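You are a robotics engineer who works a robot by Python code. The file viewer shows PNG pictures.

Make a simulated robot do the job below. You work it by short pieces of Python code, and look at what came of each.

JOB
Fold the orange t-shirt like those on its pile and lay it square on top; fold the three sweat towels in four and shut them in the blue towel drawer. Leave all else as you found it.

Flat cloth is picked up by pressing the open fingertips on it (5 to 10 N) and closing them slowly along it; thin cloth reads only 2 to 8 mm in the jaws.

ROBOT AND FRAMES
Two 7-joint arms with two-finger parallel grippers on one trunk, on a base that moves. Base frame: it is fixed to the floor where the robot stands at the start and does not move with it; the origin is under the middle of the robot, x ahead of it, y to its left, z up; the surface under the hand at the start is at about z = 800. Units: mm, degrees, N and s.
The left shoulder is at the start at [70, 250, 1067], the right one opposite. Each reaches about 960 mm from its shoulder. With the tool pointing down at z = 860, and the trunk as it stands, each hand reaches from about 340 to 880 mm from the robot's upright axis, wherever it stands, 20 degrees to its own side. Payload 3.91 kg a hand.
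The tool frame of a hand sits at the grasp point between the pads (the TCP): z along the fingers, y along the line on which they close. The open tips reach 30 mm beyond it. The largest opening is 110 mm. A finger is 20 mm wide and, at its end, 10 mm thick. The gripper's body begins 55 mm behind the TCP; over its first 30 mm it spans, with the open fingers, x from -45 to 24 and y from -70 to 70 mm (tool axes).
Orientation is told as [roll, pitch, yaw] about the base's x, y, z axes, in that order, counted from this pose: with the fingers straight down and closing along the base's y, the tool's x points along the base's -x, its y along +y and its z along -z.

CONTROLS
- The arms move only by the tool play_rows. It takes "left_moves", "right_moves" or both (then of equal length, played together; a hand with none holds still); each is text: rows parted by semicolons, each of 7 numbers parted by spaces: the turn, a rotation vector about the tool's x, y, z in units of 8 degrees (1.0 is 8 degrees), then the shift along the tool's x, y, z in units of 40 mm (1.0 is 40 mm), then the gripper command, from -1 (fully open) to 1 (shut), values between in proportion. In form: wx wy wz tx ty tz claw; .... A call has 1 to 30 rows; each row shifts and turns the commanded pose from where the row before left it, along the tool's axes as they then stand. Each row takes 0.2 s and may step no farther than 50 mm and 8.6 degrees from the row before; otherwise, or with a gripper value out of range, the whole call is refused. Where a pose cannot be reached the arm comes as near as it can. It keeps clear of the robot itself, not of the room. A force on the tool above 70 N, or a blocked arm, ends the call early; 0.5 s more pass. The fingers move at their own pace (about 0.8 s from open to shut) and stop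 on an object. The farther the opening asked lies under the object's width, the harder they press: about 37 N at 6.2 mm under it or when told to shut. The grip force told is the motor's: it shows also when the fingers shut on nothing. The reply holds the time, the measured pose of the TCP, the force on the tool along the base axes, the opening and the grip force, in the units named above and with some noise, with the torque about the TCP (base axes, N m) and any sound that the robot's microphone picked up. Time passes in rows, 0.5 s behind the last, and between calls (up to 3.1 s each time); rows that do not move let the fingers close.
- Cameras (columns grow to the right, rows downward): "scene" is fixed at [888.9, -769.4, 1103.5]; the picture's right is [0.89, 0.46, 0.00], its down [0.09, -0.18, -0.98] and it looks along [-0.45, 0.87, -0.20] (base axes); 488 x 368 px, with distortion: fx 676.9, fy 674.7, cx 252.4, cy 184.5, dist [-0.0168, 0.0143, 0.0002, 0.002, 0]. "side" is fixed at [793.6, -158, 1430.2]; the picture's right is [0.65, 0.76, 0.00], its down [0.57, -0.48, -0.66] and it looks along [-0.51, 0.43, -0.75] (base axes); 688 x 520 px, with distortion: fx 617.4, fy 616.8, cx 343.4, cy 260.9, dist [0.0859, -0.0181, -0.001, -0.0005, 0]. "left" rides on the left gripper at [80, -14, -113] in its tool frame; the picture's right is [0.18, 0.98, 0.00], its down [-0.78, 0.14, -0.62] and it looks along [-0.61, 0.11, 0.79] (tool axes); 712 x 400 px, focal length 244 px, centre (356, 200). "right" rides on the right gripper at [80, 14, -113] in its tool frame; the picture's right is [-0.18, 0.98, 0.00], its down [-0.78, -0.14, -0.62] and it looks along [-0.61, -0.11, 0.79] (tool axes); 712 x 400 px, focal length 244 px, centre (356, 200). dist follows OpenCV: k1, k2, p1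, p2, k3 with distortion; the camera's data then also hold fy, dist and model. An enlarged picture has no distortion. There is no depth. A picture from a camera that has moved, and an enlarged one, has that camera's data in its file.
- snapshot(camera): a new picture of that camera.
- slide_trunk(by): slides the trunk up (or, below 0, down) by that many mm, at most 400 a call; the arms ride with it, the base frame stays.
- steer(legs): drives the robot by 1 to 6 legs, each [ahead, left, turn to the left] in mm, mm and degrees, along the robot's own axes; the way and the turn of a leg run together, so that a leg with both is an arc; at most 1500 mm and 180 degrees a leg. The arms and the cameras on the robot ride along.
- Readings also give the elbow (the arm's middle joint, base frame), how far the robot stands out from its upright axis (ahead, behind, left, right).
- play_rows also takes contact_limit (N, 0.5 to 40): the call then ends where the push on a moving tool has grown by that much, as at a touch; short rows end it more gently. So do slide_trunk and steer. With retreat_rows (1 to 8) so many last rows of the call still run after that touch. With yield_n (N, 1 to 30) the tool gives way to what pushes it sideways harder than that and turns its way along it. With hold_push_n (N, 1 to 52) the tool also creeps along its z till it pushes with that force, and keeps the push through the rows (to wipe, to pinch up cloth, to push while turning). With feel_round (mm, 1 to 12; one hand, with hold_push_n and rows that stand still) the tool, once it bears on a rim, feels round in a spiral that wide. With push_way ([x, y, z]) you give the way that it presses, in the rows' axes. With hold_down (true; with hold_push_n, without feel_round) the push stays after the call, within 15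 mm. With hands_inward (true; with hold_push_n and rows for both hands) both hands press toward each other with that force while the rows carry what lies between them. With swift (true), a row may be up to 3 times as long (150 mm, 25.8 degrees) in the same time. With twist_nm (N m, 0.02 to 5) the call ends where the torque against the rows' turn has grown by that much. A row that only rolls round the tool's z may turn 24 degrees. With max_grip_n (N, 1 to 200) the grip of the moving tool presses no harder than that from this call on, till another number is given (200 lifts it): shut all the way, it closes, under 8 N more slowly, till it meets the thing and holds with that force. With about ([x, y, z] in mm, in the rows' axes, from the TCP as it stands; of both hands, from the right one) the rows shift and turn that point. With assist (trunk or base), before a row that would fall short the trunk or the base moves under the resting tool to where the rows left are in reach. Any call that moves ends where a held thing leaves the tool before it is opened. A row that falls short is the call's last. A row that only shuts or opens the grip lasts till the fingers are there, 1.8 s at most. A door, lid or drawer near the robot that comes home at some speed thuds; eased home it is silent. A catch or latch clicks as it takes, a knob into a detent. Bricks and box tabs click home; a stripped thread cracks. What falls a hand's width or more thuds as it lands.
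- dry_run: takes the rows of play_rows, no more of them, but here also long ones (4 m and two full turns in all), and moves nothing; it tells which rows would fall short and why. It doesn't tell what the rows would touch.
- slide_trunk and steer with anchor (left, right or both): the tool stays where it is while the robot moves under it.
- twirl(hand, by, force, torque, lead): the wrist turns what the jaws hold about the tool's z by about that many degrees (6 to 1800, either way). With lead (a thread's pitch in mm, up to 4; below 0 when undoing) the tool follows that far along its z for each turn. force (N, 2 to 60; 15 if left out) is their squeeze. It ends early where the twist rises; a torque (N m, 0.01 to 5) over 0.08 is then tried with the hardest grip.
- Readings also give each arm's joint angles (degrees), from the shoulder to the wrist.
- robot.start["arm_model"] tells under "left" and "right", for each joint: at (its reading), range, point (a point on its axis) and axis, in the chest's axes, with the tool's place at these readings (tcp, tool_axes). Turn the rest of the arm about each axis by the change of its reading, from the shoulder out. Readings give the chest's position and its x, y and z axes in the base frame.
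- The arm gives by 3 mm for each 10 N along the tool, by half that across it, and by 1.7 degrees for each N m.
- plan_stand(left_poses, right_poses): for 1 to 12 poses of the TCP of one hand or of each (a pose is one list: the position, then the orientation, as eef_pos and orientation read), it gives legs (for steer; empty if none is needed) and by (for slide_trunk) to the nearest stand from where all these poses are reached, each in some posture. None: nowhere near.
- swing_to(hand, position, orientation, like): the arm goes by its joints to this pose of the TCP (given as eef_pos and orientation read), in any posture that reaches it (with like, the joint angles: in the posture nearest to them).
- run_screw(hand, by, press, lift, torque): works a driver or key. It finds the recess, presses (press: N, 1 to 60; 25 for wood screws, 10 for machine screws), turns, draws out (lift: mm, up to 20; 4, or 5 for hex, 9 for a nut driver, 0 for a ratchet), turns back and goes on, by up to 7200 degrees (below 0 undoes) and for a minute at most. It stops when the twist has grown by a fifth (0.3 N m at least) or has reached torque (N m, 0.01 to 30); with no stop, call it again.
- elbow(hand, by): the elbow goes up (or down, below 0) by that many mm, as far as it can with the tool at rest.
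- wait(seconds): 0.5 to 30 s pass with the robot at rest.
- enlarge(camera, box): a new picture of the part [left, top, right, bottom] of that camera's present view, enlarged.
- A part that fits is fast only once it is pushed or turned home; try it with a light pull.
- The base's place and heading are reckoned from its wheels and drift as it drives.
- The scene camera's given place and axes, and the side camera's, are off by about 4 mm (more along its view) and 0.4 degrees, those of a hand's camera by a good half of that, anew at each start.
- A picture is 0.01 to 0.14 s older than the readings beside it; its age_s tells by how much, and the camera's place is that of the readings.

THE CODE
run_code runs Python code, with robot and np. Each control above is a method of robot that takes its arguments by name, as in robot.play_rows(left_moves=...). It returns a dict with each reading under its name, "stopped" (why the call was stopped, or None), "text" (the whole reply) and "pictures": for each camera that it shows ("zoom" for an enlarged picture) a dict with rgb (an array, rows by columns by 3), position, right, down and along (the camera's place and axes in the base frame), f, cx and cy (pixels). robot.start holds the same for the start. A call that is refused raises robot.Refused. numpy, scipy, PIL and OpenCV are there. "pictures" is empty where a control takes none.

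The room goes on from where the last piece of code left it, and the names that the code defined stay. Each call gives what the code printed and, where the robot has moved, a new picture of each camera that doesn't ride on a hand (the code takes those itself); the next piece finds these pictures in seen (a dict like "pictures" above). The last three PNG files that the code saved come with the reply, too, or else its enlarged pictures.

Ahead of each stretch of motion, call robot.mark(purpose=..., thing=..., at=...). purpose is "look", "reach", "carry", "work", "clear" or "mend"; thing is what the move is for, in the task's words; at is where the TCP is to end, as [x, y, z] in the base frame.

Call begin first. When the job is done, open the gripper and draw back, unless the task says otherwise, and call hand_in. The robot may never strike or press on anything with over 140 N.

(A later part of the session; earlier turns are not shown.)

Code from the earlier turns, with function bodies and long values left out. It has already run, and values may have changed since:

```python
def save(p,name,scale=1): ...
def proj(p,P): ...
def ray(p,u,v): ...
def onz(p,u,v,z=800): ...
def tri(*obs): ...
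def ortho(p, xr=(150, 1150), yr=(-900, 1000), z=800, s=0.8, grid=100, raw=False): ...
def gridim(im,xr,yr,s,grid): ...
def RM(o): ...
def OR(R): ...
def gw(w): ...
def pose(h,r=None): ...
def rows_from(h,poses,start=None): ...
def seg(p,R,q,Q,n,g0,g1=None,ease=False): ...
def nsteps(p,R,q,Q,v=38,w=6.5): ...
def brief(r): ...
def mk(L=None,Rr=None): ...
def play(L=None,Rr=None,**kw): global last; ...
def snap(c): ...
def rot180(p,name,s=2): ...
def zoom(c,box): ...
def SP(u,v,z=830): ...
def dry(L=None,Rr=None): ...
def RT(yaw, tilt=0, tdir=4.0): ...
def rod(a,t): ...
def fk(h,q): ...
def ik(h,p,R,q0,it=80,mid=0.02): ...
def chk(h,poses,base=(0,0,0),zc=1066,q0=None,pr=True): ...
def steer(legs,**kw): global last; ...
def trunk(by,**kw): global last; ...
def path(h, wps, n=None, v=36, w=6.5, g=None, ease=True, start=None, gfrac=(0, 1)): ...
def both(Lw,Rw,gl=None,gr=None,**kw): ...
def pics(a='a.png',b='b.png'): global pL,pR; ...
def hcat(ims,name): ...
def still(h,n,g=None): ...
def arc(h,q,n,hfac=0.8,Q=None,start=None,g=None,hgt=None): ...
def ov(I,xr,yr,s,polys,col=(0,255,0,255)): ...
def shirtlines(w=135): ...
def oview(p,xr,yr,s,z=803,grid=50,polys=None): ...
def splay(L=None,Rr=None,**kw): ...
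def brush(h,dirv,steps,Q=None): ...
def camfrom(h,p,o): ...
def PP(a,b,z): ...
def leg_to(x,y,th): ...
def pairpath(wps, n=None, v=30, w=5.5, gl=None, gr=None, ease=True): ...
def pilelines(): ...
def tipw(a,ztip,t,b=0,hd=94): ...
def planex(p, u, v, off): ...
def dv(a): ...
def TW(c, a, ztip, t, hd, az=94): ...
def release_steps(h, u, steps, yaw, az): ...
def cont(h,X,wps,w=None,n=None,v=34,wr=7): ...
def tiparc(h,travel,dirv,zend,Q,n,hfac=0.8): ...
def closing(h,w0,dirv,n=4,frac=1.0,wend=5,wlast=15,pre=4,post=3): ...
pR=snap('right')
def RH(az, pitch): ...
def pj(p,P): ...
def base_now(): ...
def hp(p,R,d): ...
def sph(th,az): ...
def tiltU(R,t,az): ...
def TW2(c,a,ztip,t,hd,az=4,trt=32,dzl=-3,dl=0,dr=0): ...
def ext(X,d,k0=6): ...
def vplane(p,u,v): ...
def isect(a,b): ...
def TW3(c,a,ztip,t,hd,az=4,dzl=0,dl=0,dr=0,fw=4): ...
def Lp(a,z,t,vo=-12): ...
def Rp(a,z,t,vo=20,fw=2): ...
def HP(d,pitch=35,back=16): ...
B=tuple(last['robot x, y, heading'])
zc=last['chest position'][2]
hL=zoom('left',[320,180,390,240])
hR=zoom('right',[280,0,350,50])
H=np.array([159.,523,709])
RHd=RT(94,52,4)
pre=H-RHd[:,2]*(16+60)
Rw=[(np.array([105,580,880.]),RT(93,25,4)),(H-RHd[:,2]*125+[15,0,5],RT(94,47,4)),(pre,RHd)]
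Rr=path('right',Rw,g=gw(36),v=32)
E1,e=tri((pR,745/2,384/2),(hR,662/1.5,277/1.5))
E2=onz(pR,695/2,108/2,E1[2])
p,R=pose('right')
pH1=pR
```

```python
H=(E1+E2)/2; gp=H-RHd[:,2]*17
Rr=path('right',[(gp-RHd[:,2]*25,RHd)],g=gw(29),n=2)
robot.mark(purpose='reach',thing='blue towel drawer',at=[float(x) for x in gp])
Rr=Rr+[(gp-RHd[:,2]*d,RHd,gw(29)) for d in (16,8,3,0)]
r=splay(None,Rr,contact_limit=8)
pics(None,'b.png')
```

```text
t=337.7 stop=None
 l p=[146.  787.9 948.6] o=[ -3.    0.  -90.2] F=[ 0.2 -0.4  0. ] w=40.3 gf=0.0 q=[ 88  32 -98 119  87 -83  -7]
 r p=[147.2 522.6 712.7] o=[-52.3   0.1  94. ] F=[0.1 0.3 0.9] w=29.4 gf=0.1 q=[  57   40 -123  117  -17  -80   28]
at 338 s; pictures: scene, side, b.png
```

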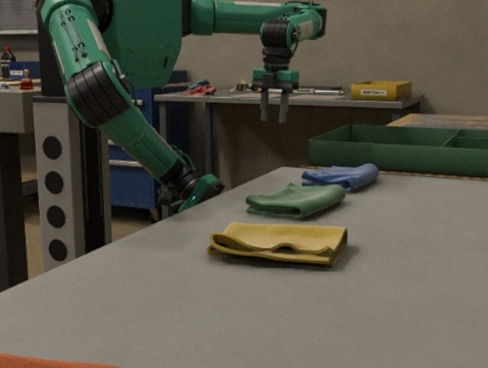

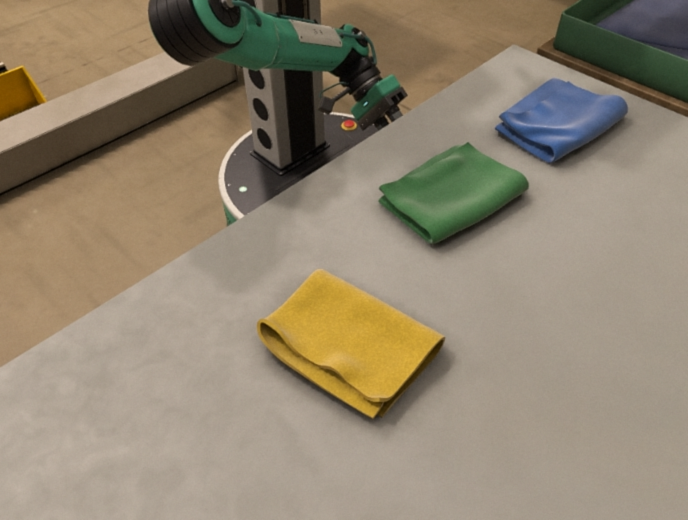

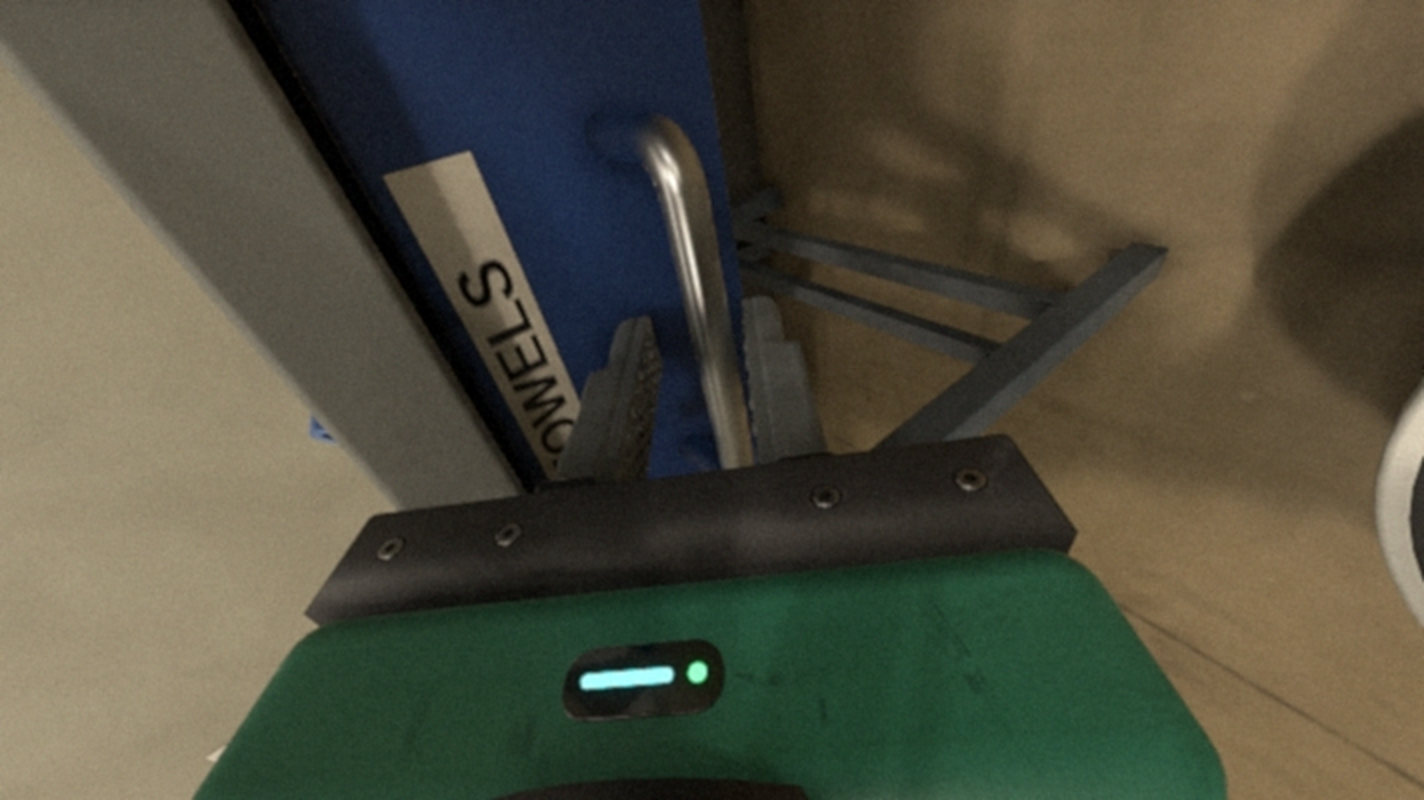

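```python
p,R=pose('right')
# plane through camera and the bar's image line, for both views; intersect with tool x=0
def plane(pic,a,b):
    n=np.cross(ray(pic,a[0]/2,a[1]/2),ray(pic,b[0]/2,b[1]/2)); n/=np.linalg.norm(n); return n,n@pic['position']
n1,d1=plane(pR,(681,190),(737,465)); n2,d2=plane(pH1,(704,150),(742,370)); n3,d3=plane(hR,(610*2/1.5,5*2/1.5),(640*2/1.5,140*2/1.5)); n4,d4=plane(hL,(456*2/1.5,310*2/1.5),(430*2/1.5,530*2/1.5))
for A_,b_ in [([n1,n3],[d1,d3]),([n1,n4],[d1,d4]),([n2,n3],[d2,d3]),([n2,n4],[d2,d4])]:
    X=np.linalg.solve(np.array(A_+[R[:,0]]),np.array(b_+[R[:,0]@p])); print(np.round(X,1),np.round(R.T@(X-p),1))
z2=zoom('right',[290,130,420,240]); save(z2,'a.png',1.8)
```

```text
[156.5 523.2 704.3] [ 0.   1.  12.6]
[157.8 523.3 703.5] [ 0.   0.8 14.1]
[156.5 523.2 704.2] [ 0.   1.  12.6]
[157.8 523.3 703.3] [ 0.   1.  14.2]
at 338 s; pictures: a.png
```

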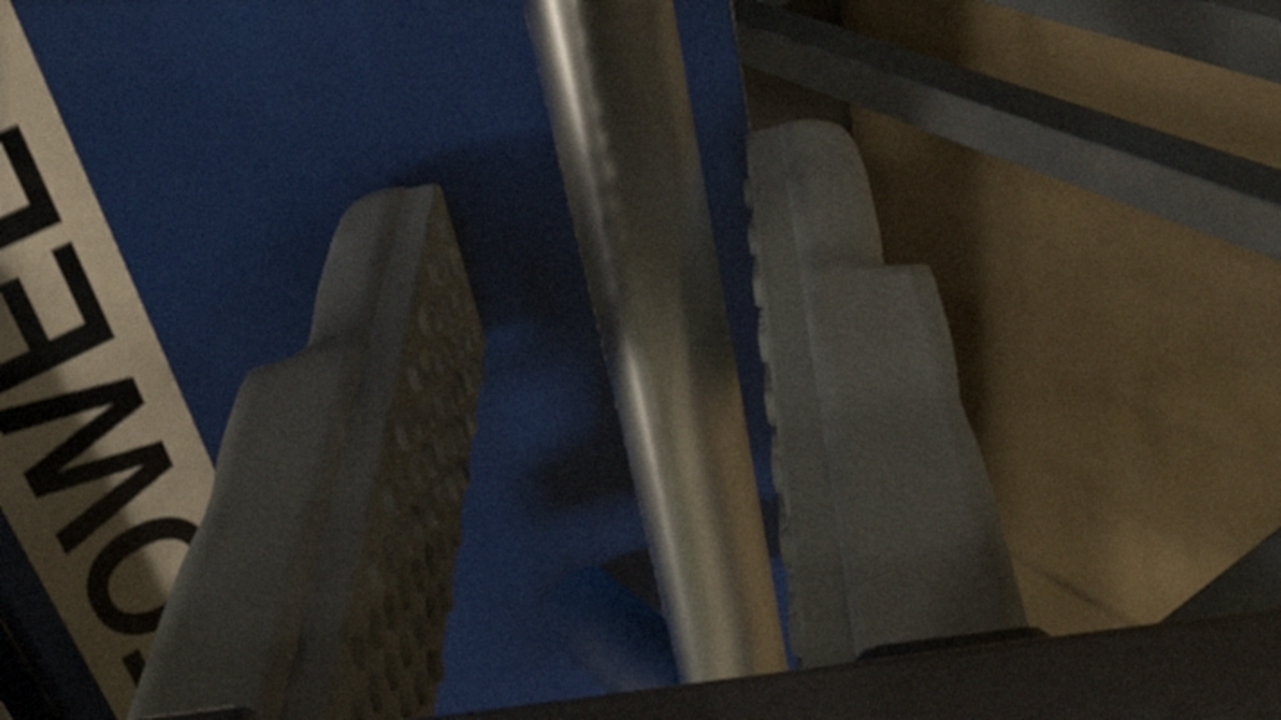

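```python
p,R=pose('right'); q=p+R[:,1]*4.5
r=splay(None,[(q,R,gw(22)),(q,R,1.0),(q,R,1.0),(q,R,1.0)])
pH0=pose('right')[0]
```

```text
t=338.8 stop=None
 l p=[146.1 787.6 948.7] o=[ -3.    0.  -90.2] F=[ 0.1 -0.5  0. ] w=40.3 gf=0.0 q=[ 88  32 -98 119  87 -83  -7]
 r p=[144.  521.8 709.1] o=[-52.2   0.1  94. ] F=[-1.6 -1.4  0.7] w=11.8 gf=37.2 q=[  56   40 -123  117  -18  -80   28]
at 339 s; pictures: scene, side
```

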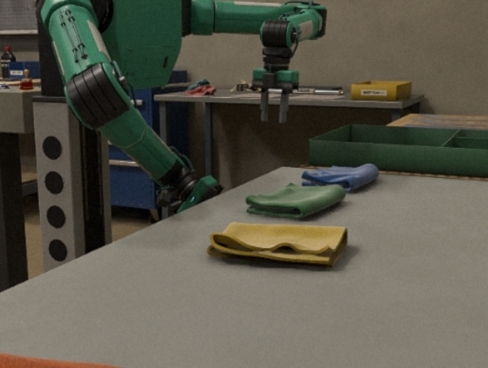

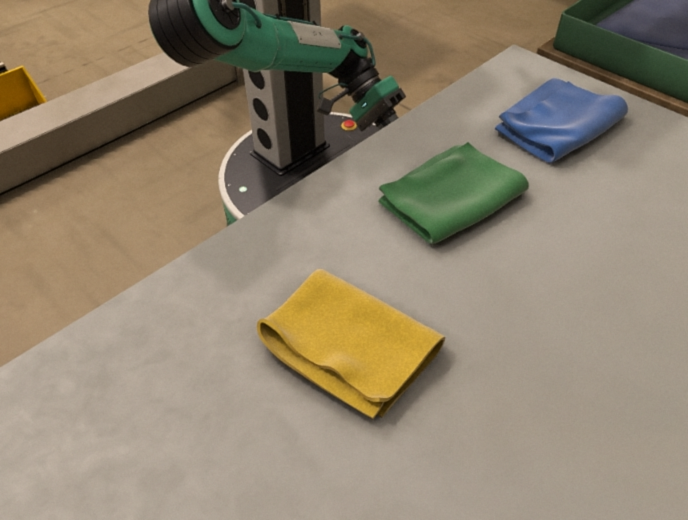

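```python
p,R=pose('right'); ds=np.cumsum([3,5,8,12,16,20,22,22,22,20,18,14,10,6,2])
Rr=[(p-dv(4)*d,R,1.0) for d in ds]
robot.mark(purpose='work',thing='blue towel drawer',at=[float(x) for x in Rr[-1][0]])
r=splay(None,Rr,yield_n=8)
print(r['text'][-600:])
pics('a.png','b.png')
```

```text
t=342.1 stop=None
 l p=[146.2 787.9 948.4] o=[ -3.    0.  -90.2] F=[ 0.2 -0.2  0.2] w=40.3 gf=0.0 q=[ 88  32 -98 119  87 -83  -8]
 r p=[-50.5 508.8 711.1] o=[-53.1   0.1  93.9] F=[ 8.2 -0.6  5.2] w=11.8 gf=36.8 q=[  36   40 -129  126  -40 -102   28]
508.8, 711.1]
right_orientation: [-53.1, 0.1, 93.9]
right_contact_force: [8.2, -0.6, 5.2]
right_moment: [-0.1, -0.15, -0.06]
right_gripper_width: 11.8
right_grip_force: 36.8
right_joint angles: [35.7, 40.4, -129.4, 126.5, -39.7, -101.6, 28.5]
right_elbow: [-24.9, 195.2, 940.0]
right joints allow a turn about the tool's z of: [160.0, -210.0]
trunk travel left (down, up): [-638.0, 302.0]
robot x, y, heading: [-298.3, 676.6, 3.5]
stands out: [520.0, 290.0, 520.0, 580.0]
chest position: [-296.0, 676.0, 1202.6]
chest axes: [[0.998, 0.0634, -0.0035], [-0.0634, 0.998, 0.0003], [0.0035, -0.0001, 1.0]]
at 342 s; pictures: scene, side, a.png, b.png
```

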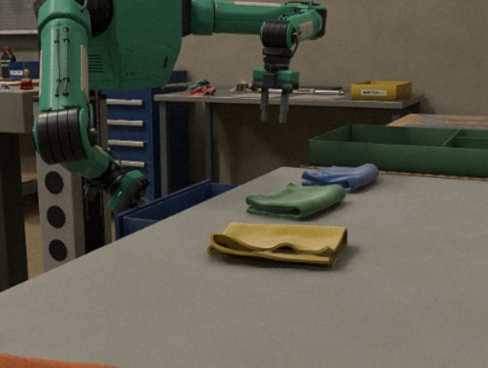

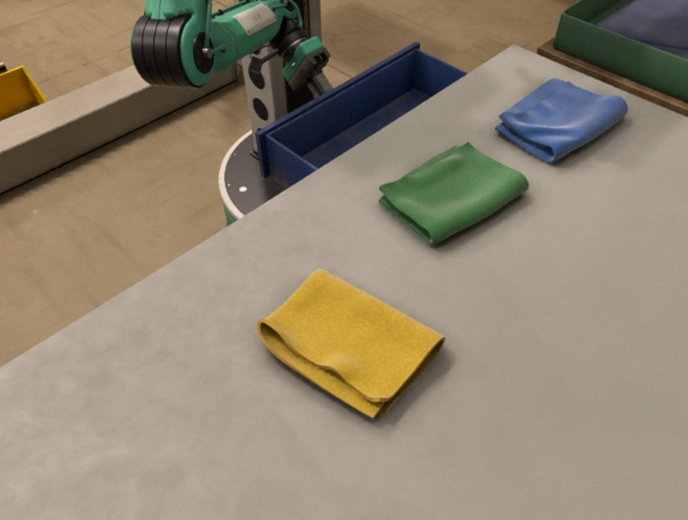

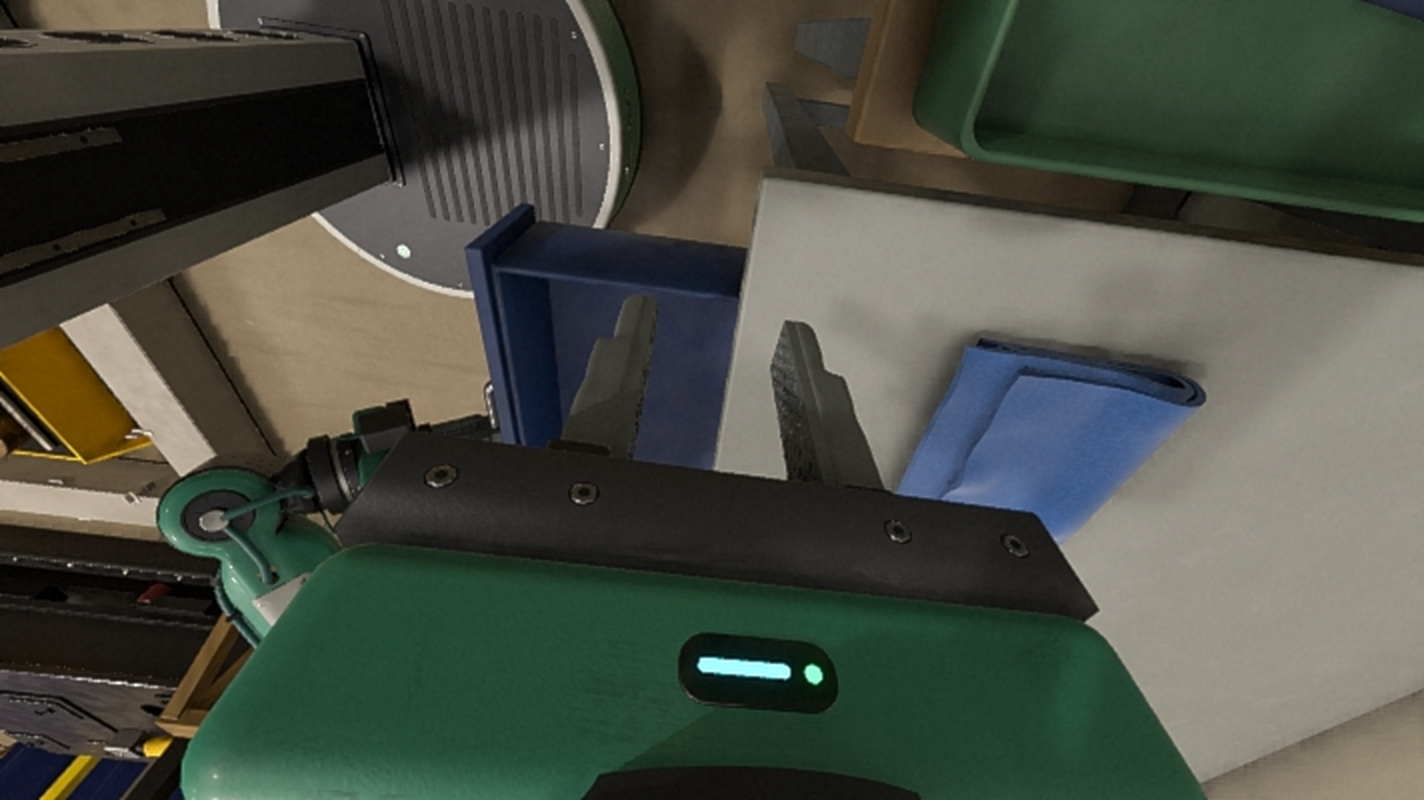

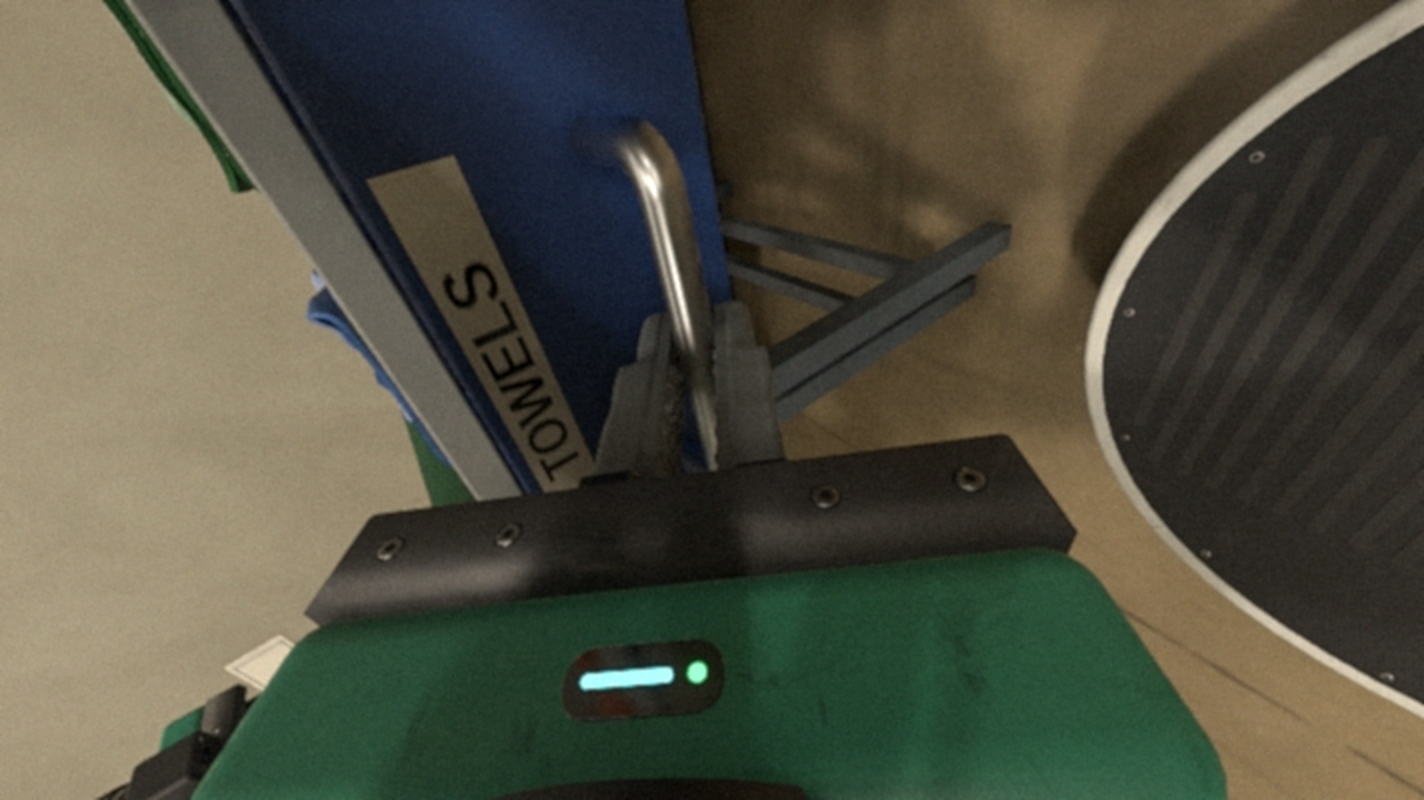

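```python
dS=zoom('side',[245,30,485,200]); save(dS,'a.png',2)
dL=zoom('left',[220,90,390,240]); save(dL,'b.png',1.8)
dC=zoom('scene',[105,170,245,250]); save(dC,'c.png',2.4)
```

```text
at 342 s; pictures: a.png, b.png, c.png
```

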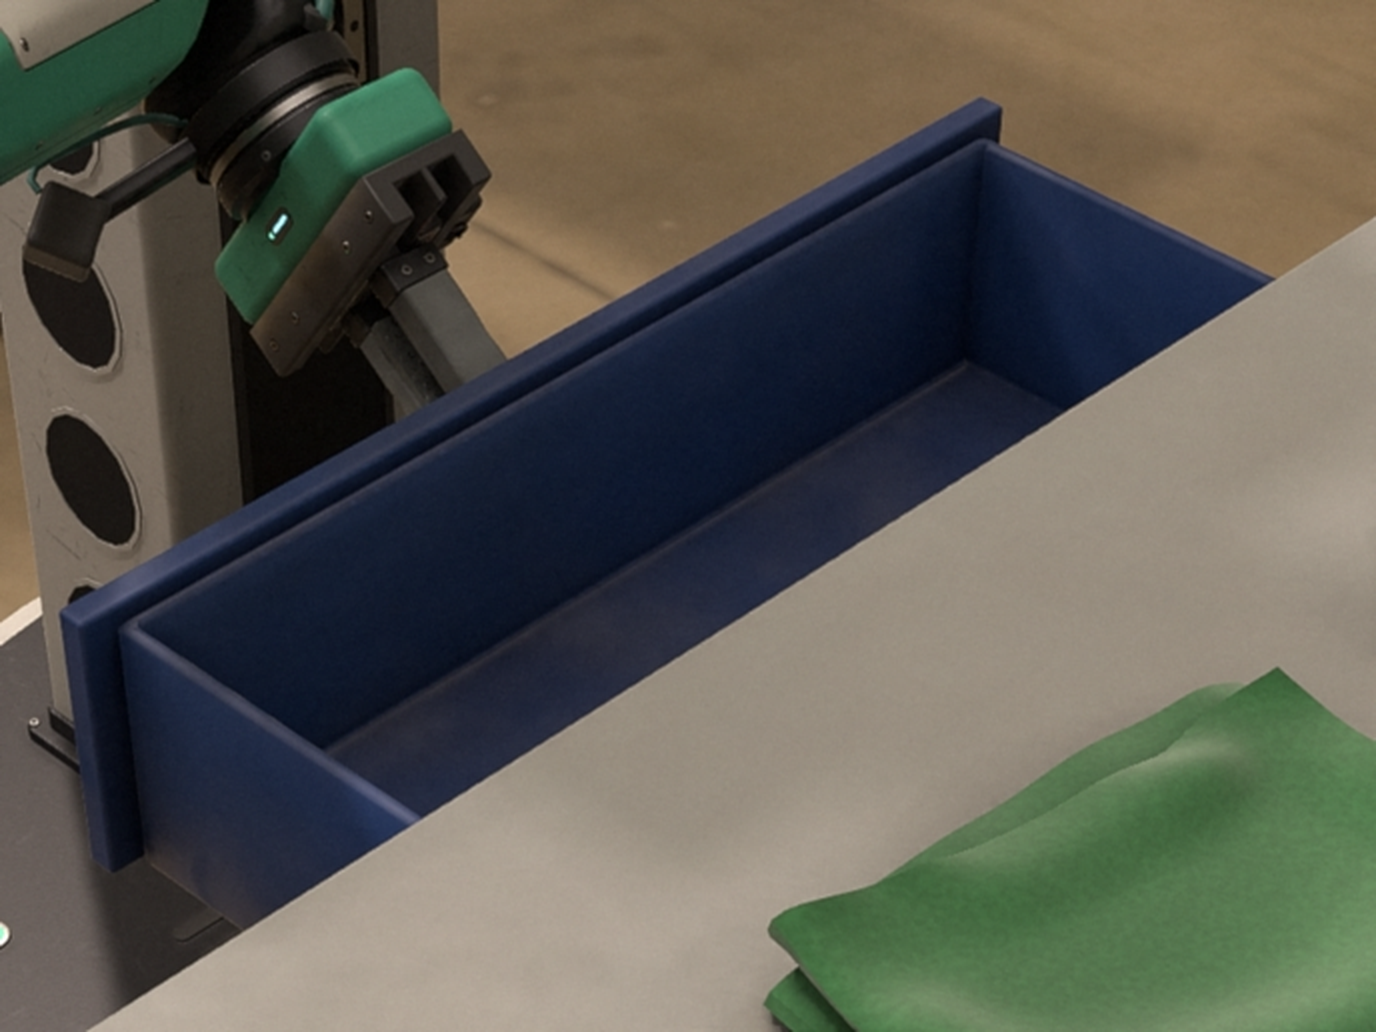

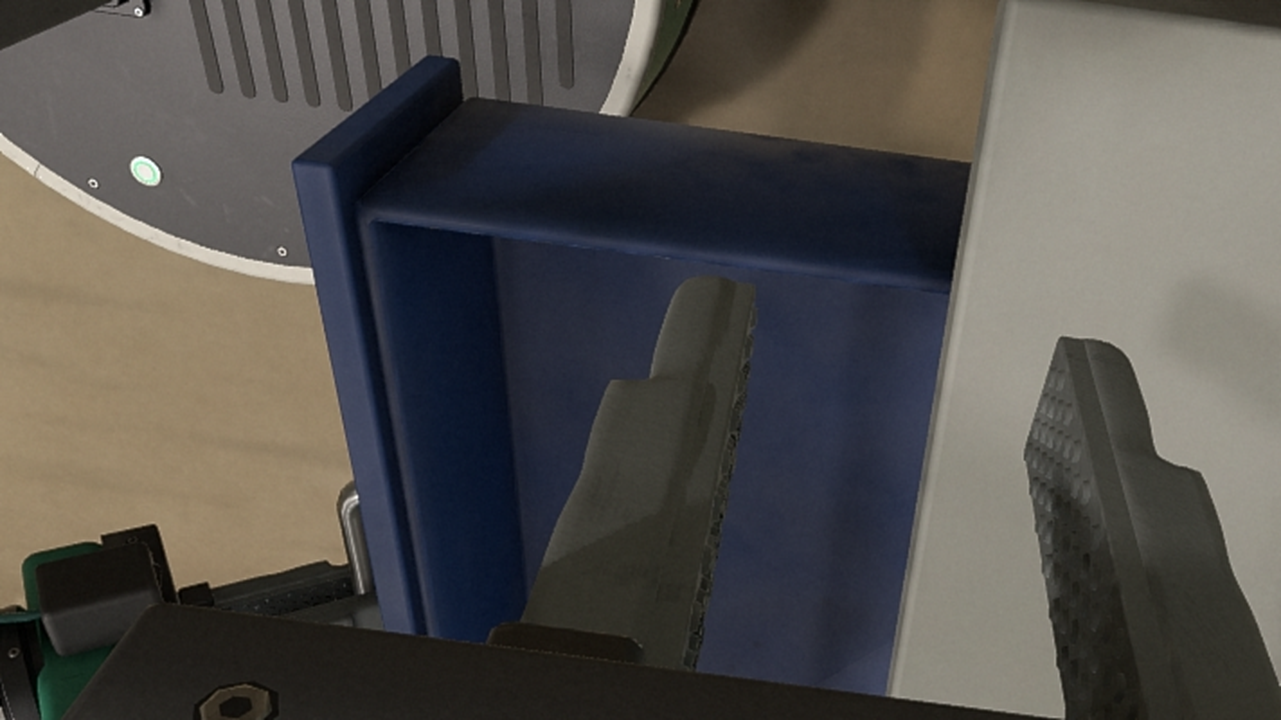

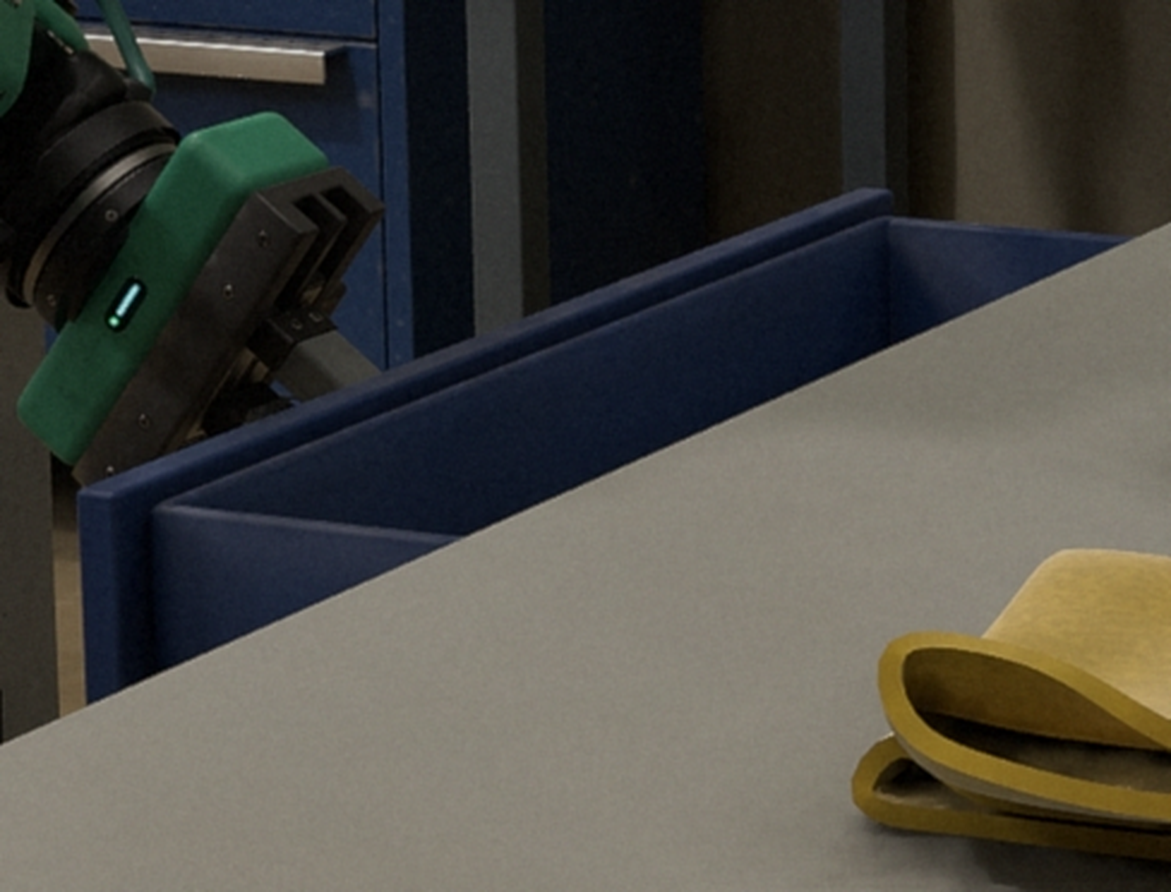

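```python
cLw,e1=tri((dS,984/2,146/2),(dC,888/2.4,221/2.4)); cRw,e2=tri((dS,138/2,626/2),(dC,182/2.4,507/2.4))
print('inner top corners (world)',cLw,e1,cRw,e2,np.linalg.norm(cLw-cRw))
print('with left cam',tri((dS,984/2,146/2),(dL,372/1.8,221/1.8)), onz(dL,372/1.8,221/1.8,cLw[2]))
# floor corner: on the vertical through the top corner
d=ray(dS,967/2,360/2); o=dS['position']; t=np.linalg.lstsq(d[:2,None],cLw[:2]-o[:2],rcond=None)[0][0]; print('floor corner',o+d*t)
print('front panel top',tri((dS,1001/2,107/2),(dC,891/2.4,191/2.4)),tri((dS,76/2,615/2),(dC,113/2.4,495/2.4)))
print('floor line via left cam',[np.round(onz(dL,497/1.8,300/1.8,z)) for z in (640,650,660,670)])
print('table corner world/robot',onz(seen['side'],514,44,800),onz(pL,763/2,180/2,800))
```

```text
inner top corners (world) [ -2.3978246  713.81463691 758.28956436] [0.055566989254470935, 0.05556698925468188] [ 31.79062482 315.90032124 759.88109262] [0.19068990761226431, 0.1906899076123044] 399.3835069821592
with left cam (array([  2.36842216, 710.94532535, 759.98183476]), [1.9132189115355374, 1.9132189115355296]) [  3.57325959 711.20537593 758.28956436]
floor corner [ -1.34804679 714.7708087  669.90420565]
front panel top (array([-10.58939788, 729.68890744, 764.29491079]), [0.16663319511539432, 0.16663319511511965]) (array([ 22.16785914, 300.70843615, 765.48591186]), [0.6855646390831066, 0.6855646390829055])
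floor line via left cam [array([ -1., 626., 640.]), array([  2., 632., 650.]), array([  6., 637., 660.]), array([  9., 643., 670.])]
table corner world/robot [154.74205083 814.81216253 800.        ] [160.40767032 809.64852451 800.        ]
at 342 s; pictures: none, as the robot has not moved
```

```python
p,R=pose('right'); ds=np.cumsum([8,12,13,13,13,13,9,4])
Rr=[(p-dv(4)*d+[0,0,-1.0*min(1,d/40)],R,1.0) for d in ds]
robot.mark(purpose='work',thing='blue towel drawer',at=[float(x) for x in Rr[-1][0]])
r=splay(None,Rr,yield_n=8,contact_limit=18)
pics('a.png','b.png')
print('pulled',(pH0-pose('right')[0])@dv(4))
```

```text
t=345.9 stop=None
 l p=[146.2 788.  948.5] o=[ -3.    0.  -90.2] F=[ 0.2 -0.3  0.2] w=40.3 gf=0.1 q=[ 88  32 -98 119  87 -83  -8]
 r p=[-136.4  502.8  712.2] o=[-52.4   0.   94. ] F=[ 8.3 -0.2  4.7] w=11.8 gf=37.8 q=[  25   39 -133  126  -49 -109   28]
pulled 281.04233269399305
at 346 s; pictures: scene, side, a.png, b.png
```

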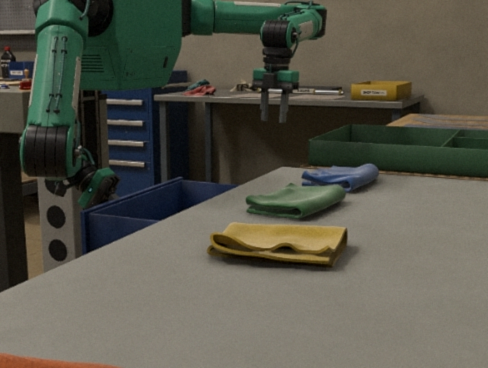

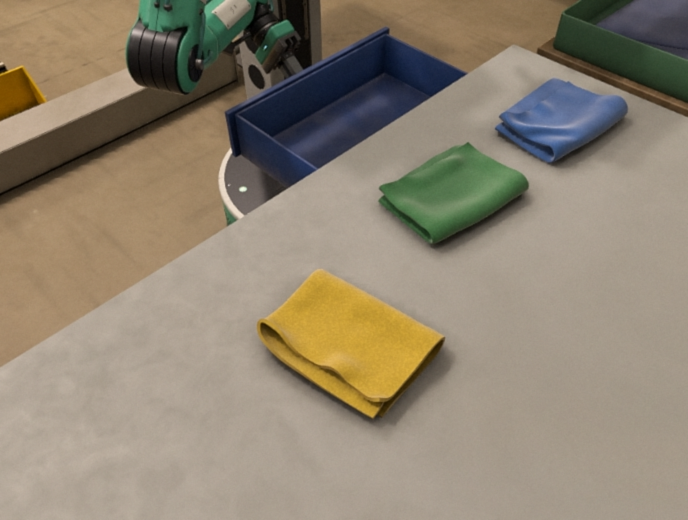

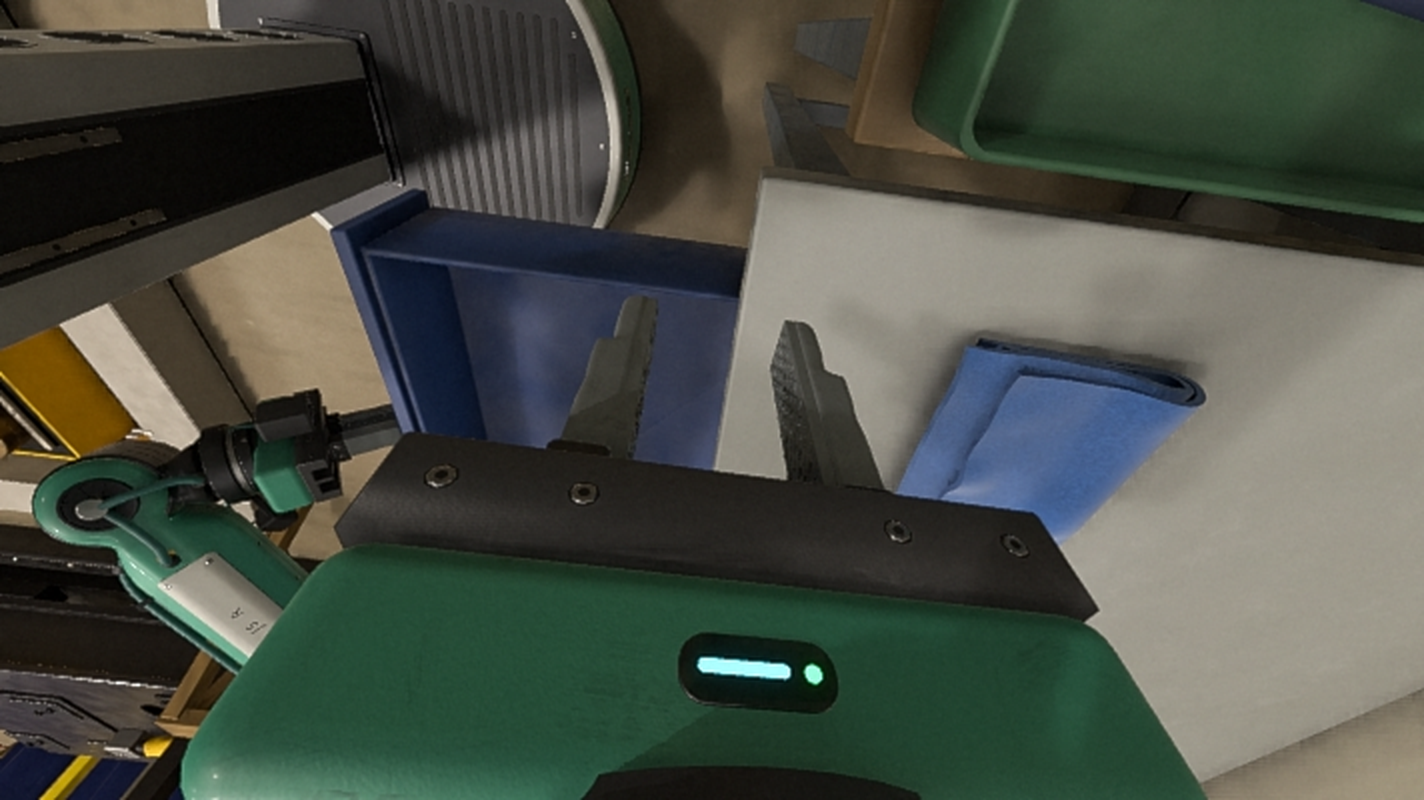

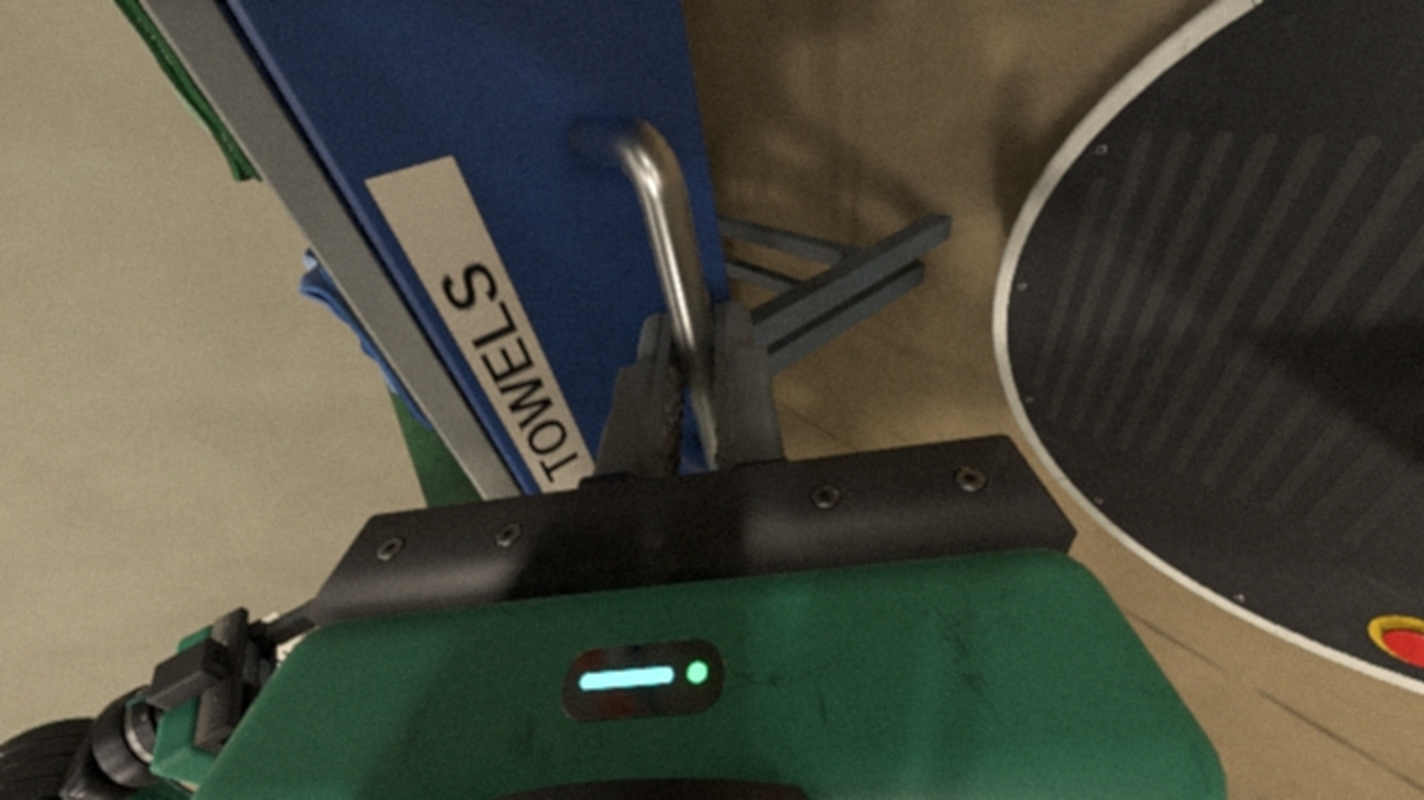

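```python
sd=snap('side'); sc=snap('scene')
I=oview(sd,(320,620),(0,260),2.5,z=812); I.save('a.png')
zy=zoom('side',[240,250,460,430]); save(zy,'b.png',1.5)
D0=np.array([57.7,514.6,0]); Ud=dv(94); Vd=dv(4)
def DP(u,v,ztip,t,yaw=4): return hp(D0+Ud*u+Vd*v+[0,0,ztip],tiltU(RT(yaw,0,4),t,94),30)
p,R=pose('right')
Rw=[(p-R[:,2]*38,R),(np.array([-150,410,795.]),RT(94,50,4)),(np.array([0,270,850.]),RT(75,40,0)),(np.array([260,190,915.]),RT(40,15,0)),(np.array([455,165,900.]),RT(12,8,282))]
chk('right',Rw,B,zc)
print('lay right');chk('right',Rw+[DP(-180,0,900,0),DP(-180,0,810,-10),DP(-150,0,760,-20),DP(-70,0,690,-30),DP(-30,0,700,-30),DP(-30,0,850,-10)],B,zc)
print('lay left');chk('right',Rw+[DP(180,0,900,0),DP(180,0,810,10),DP(150,0,760,20),DP(70,0,690,30),DP(30,0,700,30),DP(30,0,850,10),DP(50,0,810,10),DP(-60,0,690,30)],B,zc)
```

```text
r [-166.  501.  735.] q [  -1   48 -107  129  -64  -95   14] err 0 0 margin 15 j4 elbow [-208.  143.  923.]
   r [-150.  410.  795.] q [   1   69 -109  141  -66  -88   20] err 0 0 margin 3 j4 elbow [-195.   65. 1039.]
   r [  0. 270. 850.] q [ 22 103 -90 144 -25 -47  36] err 0 0 margin 0 j4 elbow [-216.   34. 1265.]
   r [260. 190. 915.] q [ 33  79 -41 105  72 -72 -12] err 0 0 margin 39 j4 elbow [-128.   45. 1134.]
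   r [455. 165. 900.] q [ 63  43 -50  50  54 -92  -9] err 0 0 margin 23 j6 elbow [  79.  188. 1078.]
lay right
   r [-166.  501.  735.] q [  -1   48 -107  129  -64  -95   14] err 0 0 margin 15 j4 elbow [-208.  143.  923.]
   r [-150.  410.  795.] q [   1   69 -109  141  -66  -88   20] err 0 0 margin 3 j4 elbow [-195.   65. 1039.]
   r [  0. 270. 850.] q [ 22 103 -90 144 -25 -47  36] err 0 0 margin 0 j4 elbow [-216.   34. 1265.]
   r [260. 190. 915.] q [ 33  79 -41 105  72 -72 -12] err 0 0 margin 39 j4 elbow [-128.   45. 1134.]
   r [455. 165. 900.] q [ 63  43 -50  50  54 -92  -9] err 0 0 margin 23 j6 elbow [  79.  188. 1078.]
   r [ 70. 335. 930.] q [ 24  82 -38 139  75 -86  53] err 0 0 margin 5 j4 elbow [-149.   38. 1149.]
   r [ 70. 340. 840.] q [ 23  71 -51 134  53 -92  57] err 0 0 margin 10 j4 elbow [-125.   60. 1077.]
   r [ 67. 375. 788.] q [  37   61  -76  130   43 -100   68] err 0 0 margin 14 j4 elbow [ -62.   98. 1038.]
   r [ 62. 460. 716.] q [  56   39 -108  117   46 -101   90] err 0 0 margin 14 j6 elbow [  64.  210. 1017.]
   r [ 59. 500. 726.] q [  69   28 -123  116   57  -93  101] err 0 0 margin 22 j6 elbow [ 129.  277. 1066.]
   r [ 59. 490. 880.] q [  84   47 -112  137   68  -86   93] err 0 0 margin 7 j4 elbow [  86.  167. 1166.]
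lay left
   r [-166.  501.  735.] q [  -1   48 -107  129  -64  -95   14] err 0 0 margin 15 j4 elbow [-208.  143.  923.]
   r [-150.  410.  795.] q [   1   69 -109  141  -66  -88   20] err 0 0 margin 3 j4 elbow [-195.   65. 1039.]
   r [  0. 270. 850.] q [ 22 103 -90 144 -25 -47  36] err 0 0 margin 0 j4 elbow [-216.   34. 1265.]
   r [260. 190. 915.] q [ 33  79 -41 105  72 -72 -12] err 0 0 margin 39 j4 elbow [-128.   45. 1134.]
   r [455. 165. 900.] q [ 63  43 -50  50  54 -92  -9] err 0 0 margin 23 j6 elbow [  79.  188. 1078.]
   r [ 45. 694. 930.] q [ 76  19 -92 127  75 -93 108] err 0 0 margin 17 j4 elbow [ 165.  344. 1109.]
   r [ 46. 689. 840.] q [ 66  26 -99 126  59 -78 102] err 0 0 margin 18 j4 elbow [ 130.  296. 1050.]
   r [ 48. 654. 788.] q [  59   37 -101  125   51  -62   94] err 0 0 margin 19 j4 elbow [  83.  225. 1030.]
   r [ 54. 569. 716.] q [  53   51 -106  119   53  -37   75] err 0 0 margin 25 j4 elbow [  14.  144. 1041.]
   r [ 57. 530. 726.] q [  56   57 -108  120   59  -35   69] err 0 0 margin 24 j4 elbow [  -4.  117. 1068.]
   r [ 56. 539. 880.] q [  73   52 -100  138   66  -72   88] err 0 0 margin 6 j4 elbow [  51.  140. 1124.]
   r [ 55. 559. 840.] q [  69   48 -103  134   60  -71   90] err 0 0 margin 10 j4 elbow [  65.  163. 1097.]
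   r [ 63. 440. 716.] q [  59   67 -112  117   76  -29   45] err 0 0 margin 27 j4 elbow [ -48.   78. 1108.]
at 346 s; pictures: a.png, b.png
```

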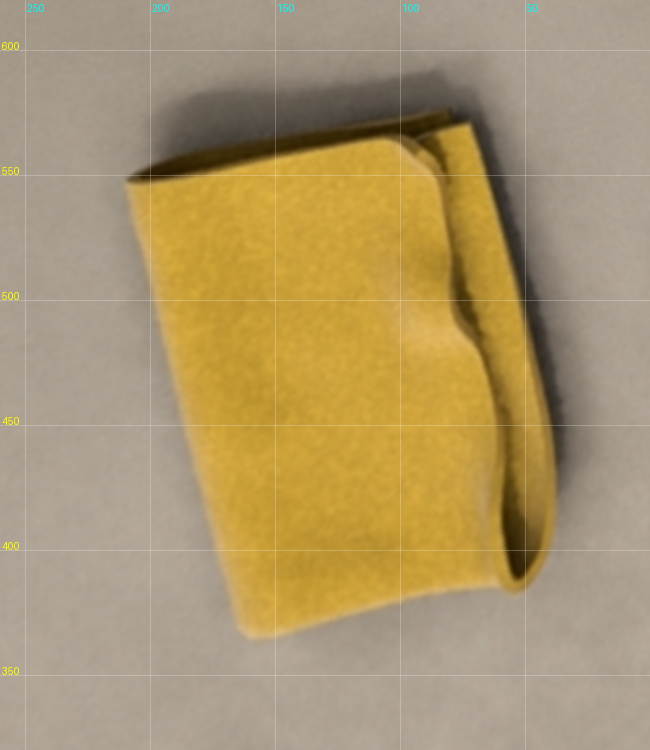

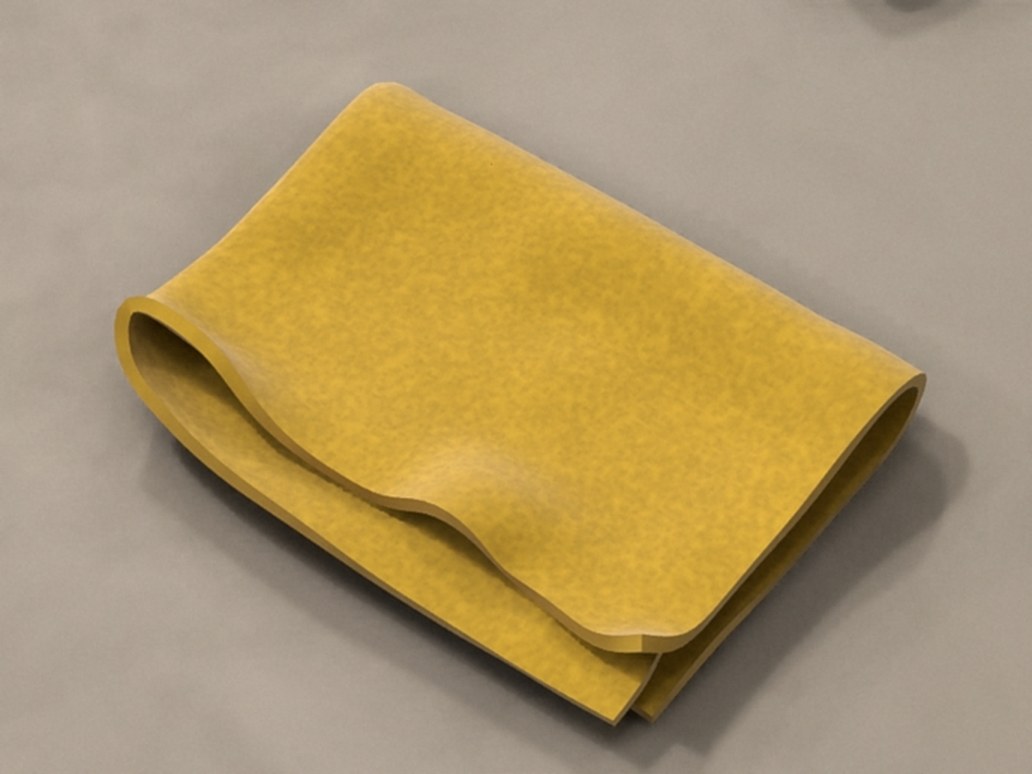

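```python
p,R=pose('right')
QY=RT(13,8,283); tY=np.array([461,183,0])+dv(283)*19
rel=[(p+dv(4)*1.5,R,gw(22)),(p-R[:,2]*4+dv(4)*1,R,gw(28)),(p-R[:,2]*18,R,gw(28))]
Rw=[(p-R[:,2]*42+[0,-22,-2],R),(np.array([-140,370,765.]),RT(92,52,4)),(np.array([-35,240,820.]),RT(82,45,0)),(np.array([130,190,875.]),RT(60,28,0)),(np.array([320,170,920.]),RT(30,10,-20)),hp(tY+[0,0,875],QY,30)]
Rr=cont('right',rel,Rw,w=56,v=38)
print(len(Rr)); print(dry(None,Rr[:30]))
# clearance of hand points to the drawer front/handle/table
pts=np.array([(x,y,z) for x in(-45,24) for y in(-70,70) for z in(-55,-85)]+[(x,y,30) for x in(-10,10) for y in(-30,30)]+[(110,14,-100),(60,14,-100)],float)
def boxd(P,c,half):
    q=np.stack([(P-c)@Vd,(P-c)@Ud,(P-c)[...,2]],-1); d=np.abs(q)-half
    return np.linalg.norm(np.maximum(d,0),axis=-1)+np.minimum(d.max(-1),0)
DRAWER=(D0+Vd*(-10)+[0,0,705],np.array([135,218,62.])); TABLE=(np.array([181,523,785])+Vd*400-Ud*700,np.array([400,1000,15.]))
HANDLE=(np.array([-112,504,703.]),np.array([20,66,7.]))
for i,(pp,RR,g) in enumerate(Rr):
    P=pp+pts@RR.T; print(i,np.round(pp),[int(boxd(P,*b).min()) for b in (DRAWER,TABLE,HANDLE)],end=' | ')
```

```text
28
every row is in reach
0 [-135.  503.  712.] [5, 279, 7] | 1 [-139.  503.  715.] [9, 282, 10] | 2 [-151.  502.  723.] [21, 293, 18] | 3 [-166.  488.  732.] [37, 308, 26] | 4 [-169.  469.  739.] [42, 311, 33] | 5 [-165.  444.  746.] [39, 309, 31] | 6 [-157.  415.  753.] [33, 302, 27] | 7 [-146.  384.  761.] [24, 293, 44] | 8 [-133.  354.  770.] [16, 282, 73] | 9 [-115.  323.  781.] [17, 266, 106] | 10 [-93. 292. 793.] [17, 246, 130] | 11 [-67. 264. 806.] [10, 221, 151] | 12 [-38. 242. 819.] [35, 195, 174] | 13 [ -6. 226. 832.] [54, 166, 196] | 14 [ 31. 213. 845.] [73, 134, 221] | 15 [ 71. 202. 858.] [90, 102, 252] | 16 [111.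 193. 870.] [106, 78, 288] | 17 [150. 187. 881.] [119, 67, 325] | 18 [188. 181. 893.] [133, 60, 363] | 19 [226. 177. 904.] [147, 66, 395] | 20 [263. 173. 914.] [166, 76, 427] | 21 [298. 171. 919.] [185, 83, 459] | 22 [332. 170. 920.] [202, 85, 488] | 23 [364. 169. 919.] [222, 84, 513] | 24 [393. 169. 917.] [242, 82, 538] | 25 [420. 169. 913.] [261, 79, 560] | 26 [444. 169. 909.] [279, 75, 579] | 27 [464. 169. 905.] [295, 70, 591] |
at 346 s; pictures: scene, side
```

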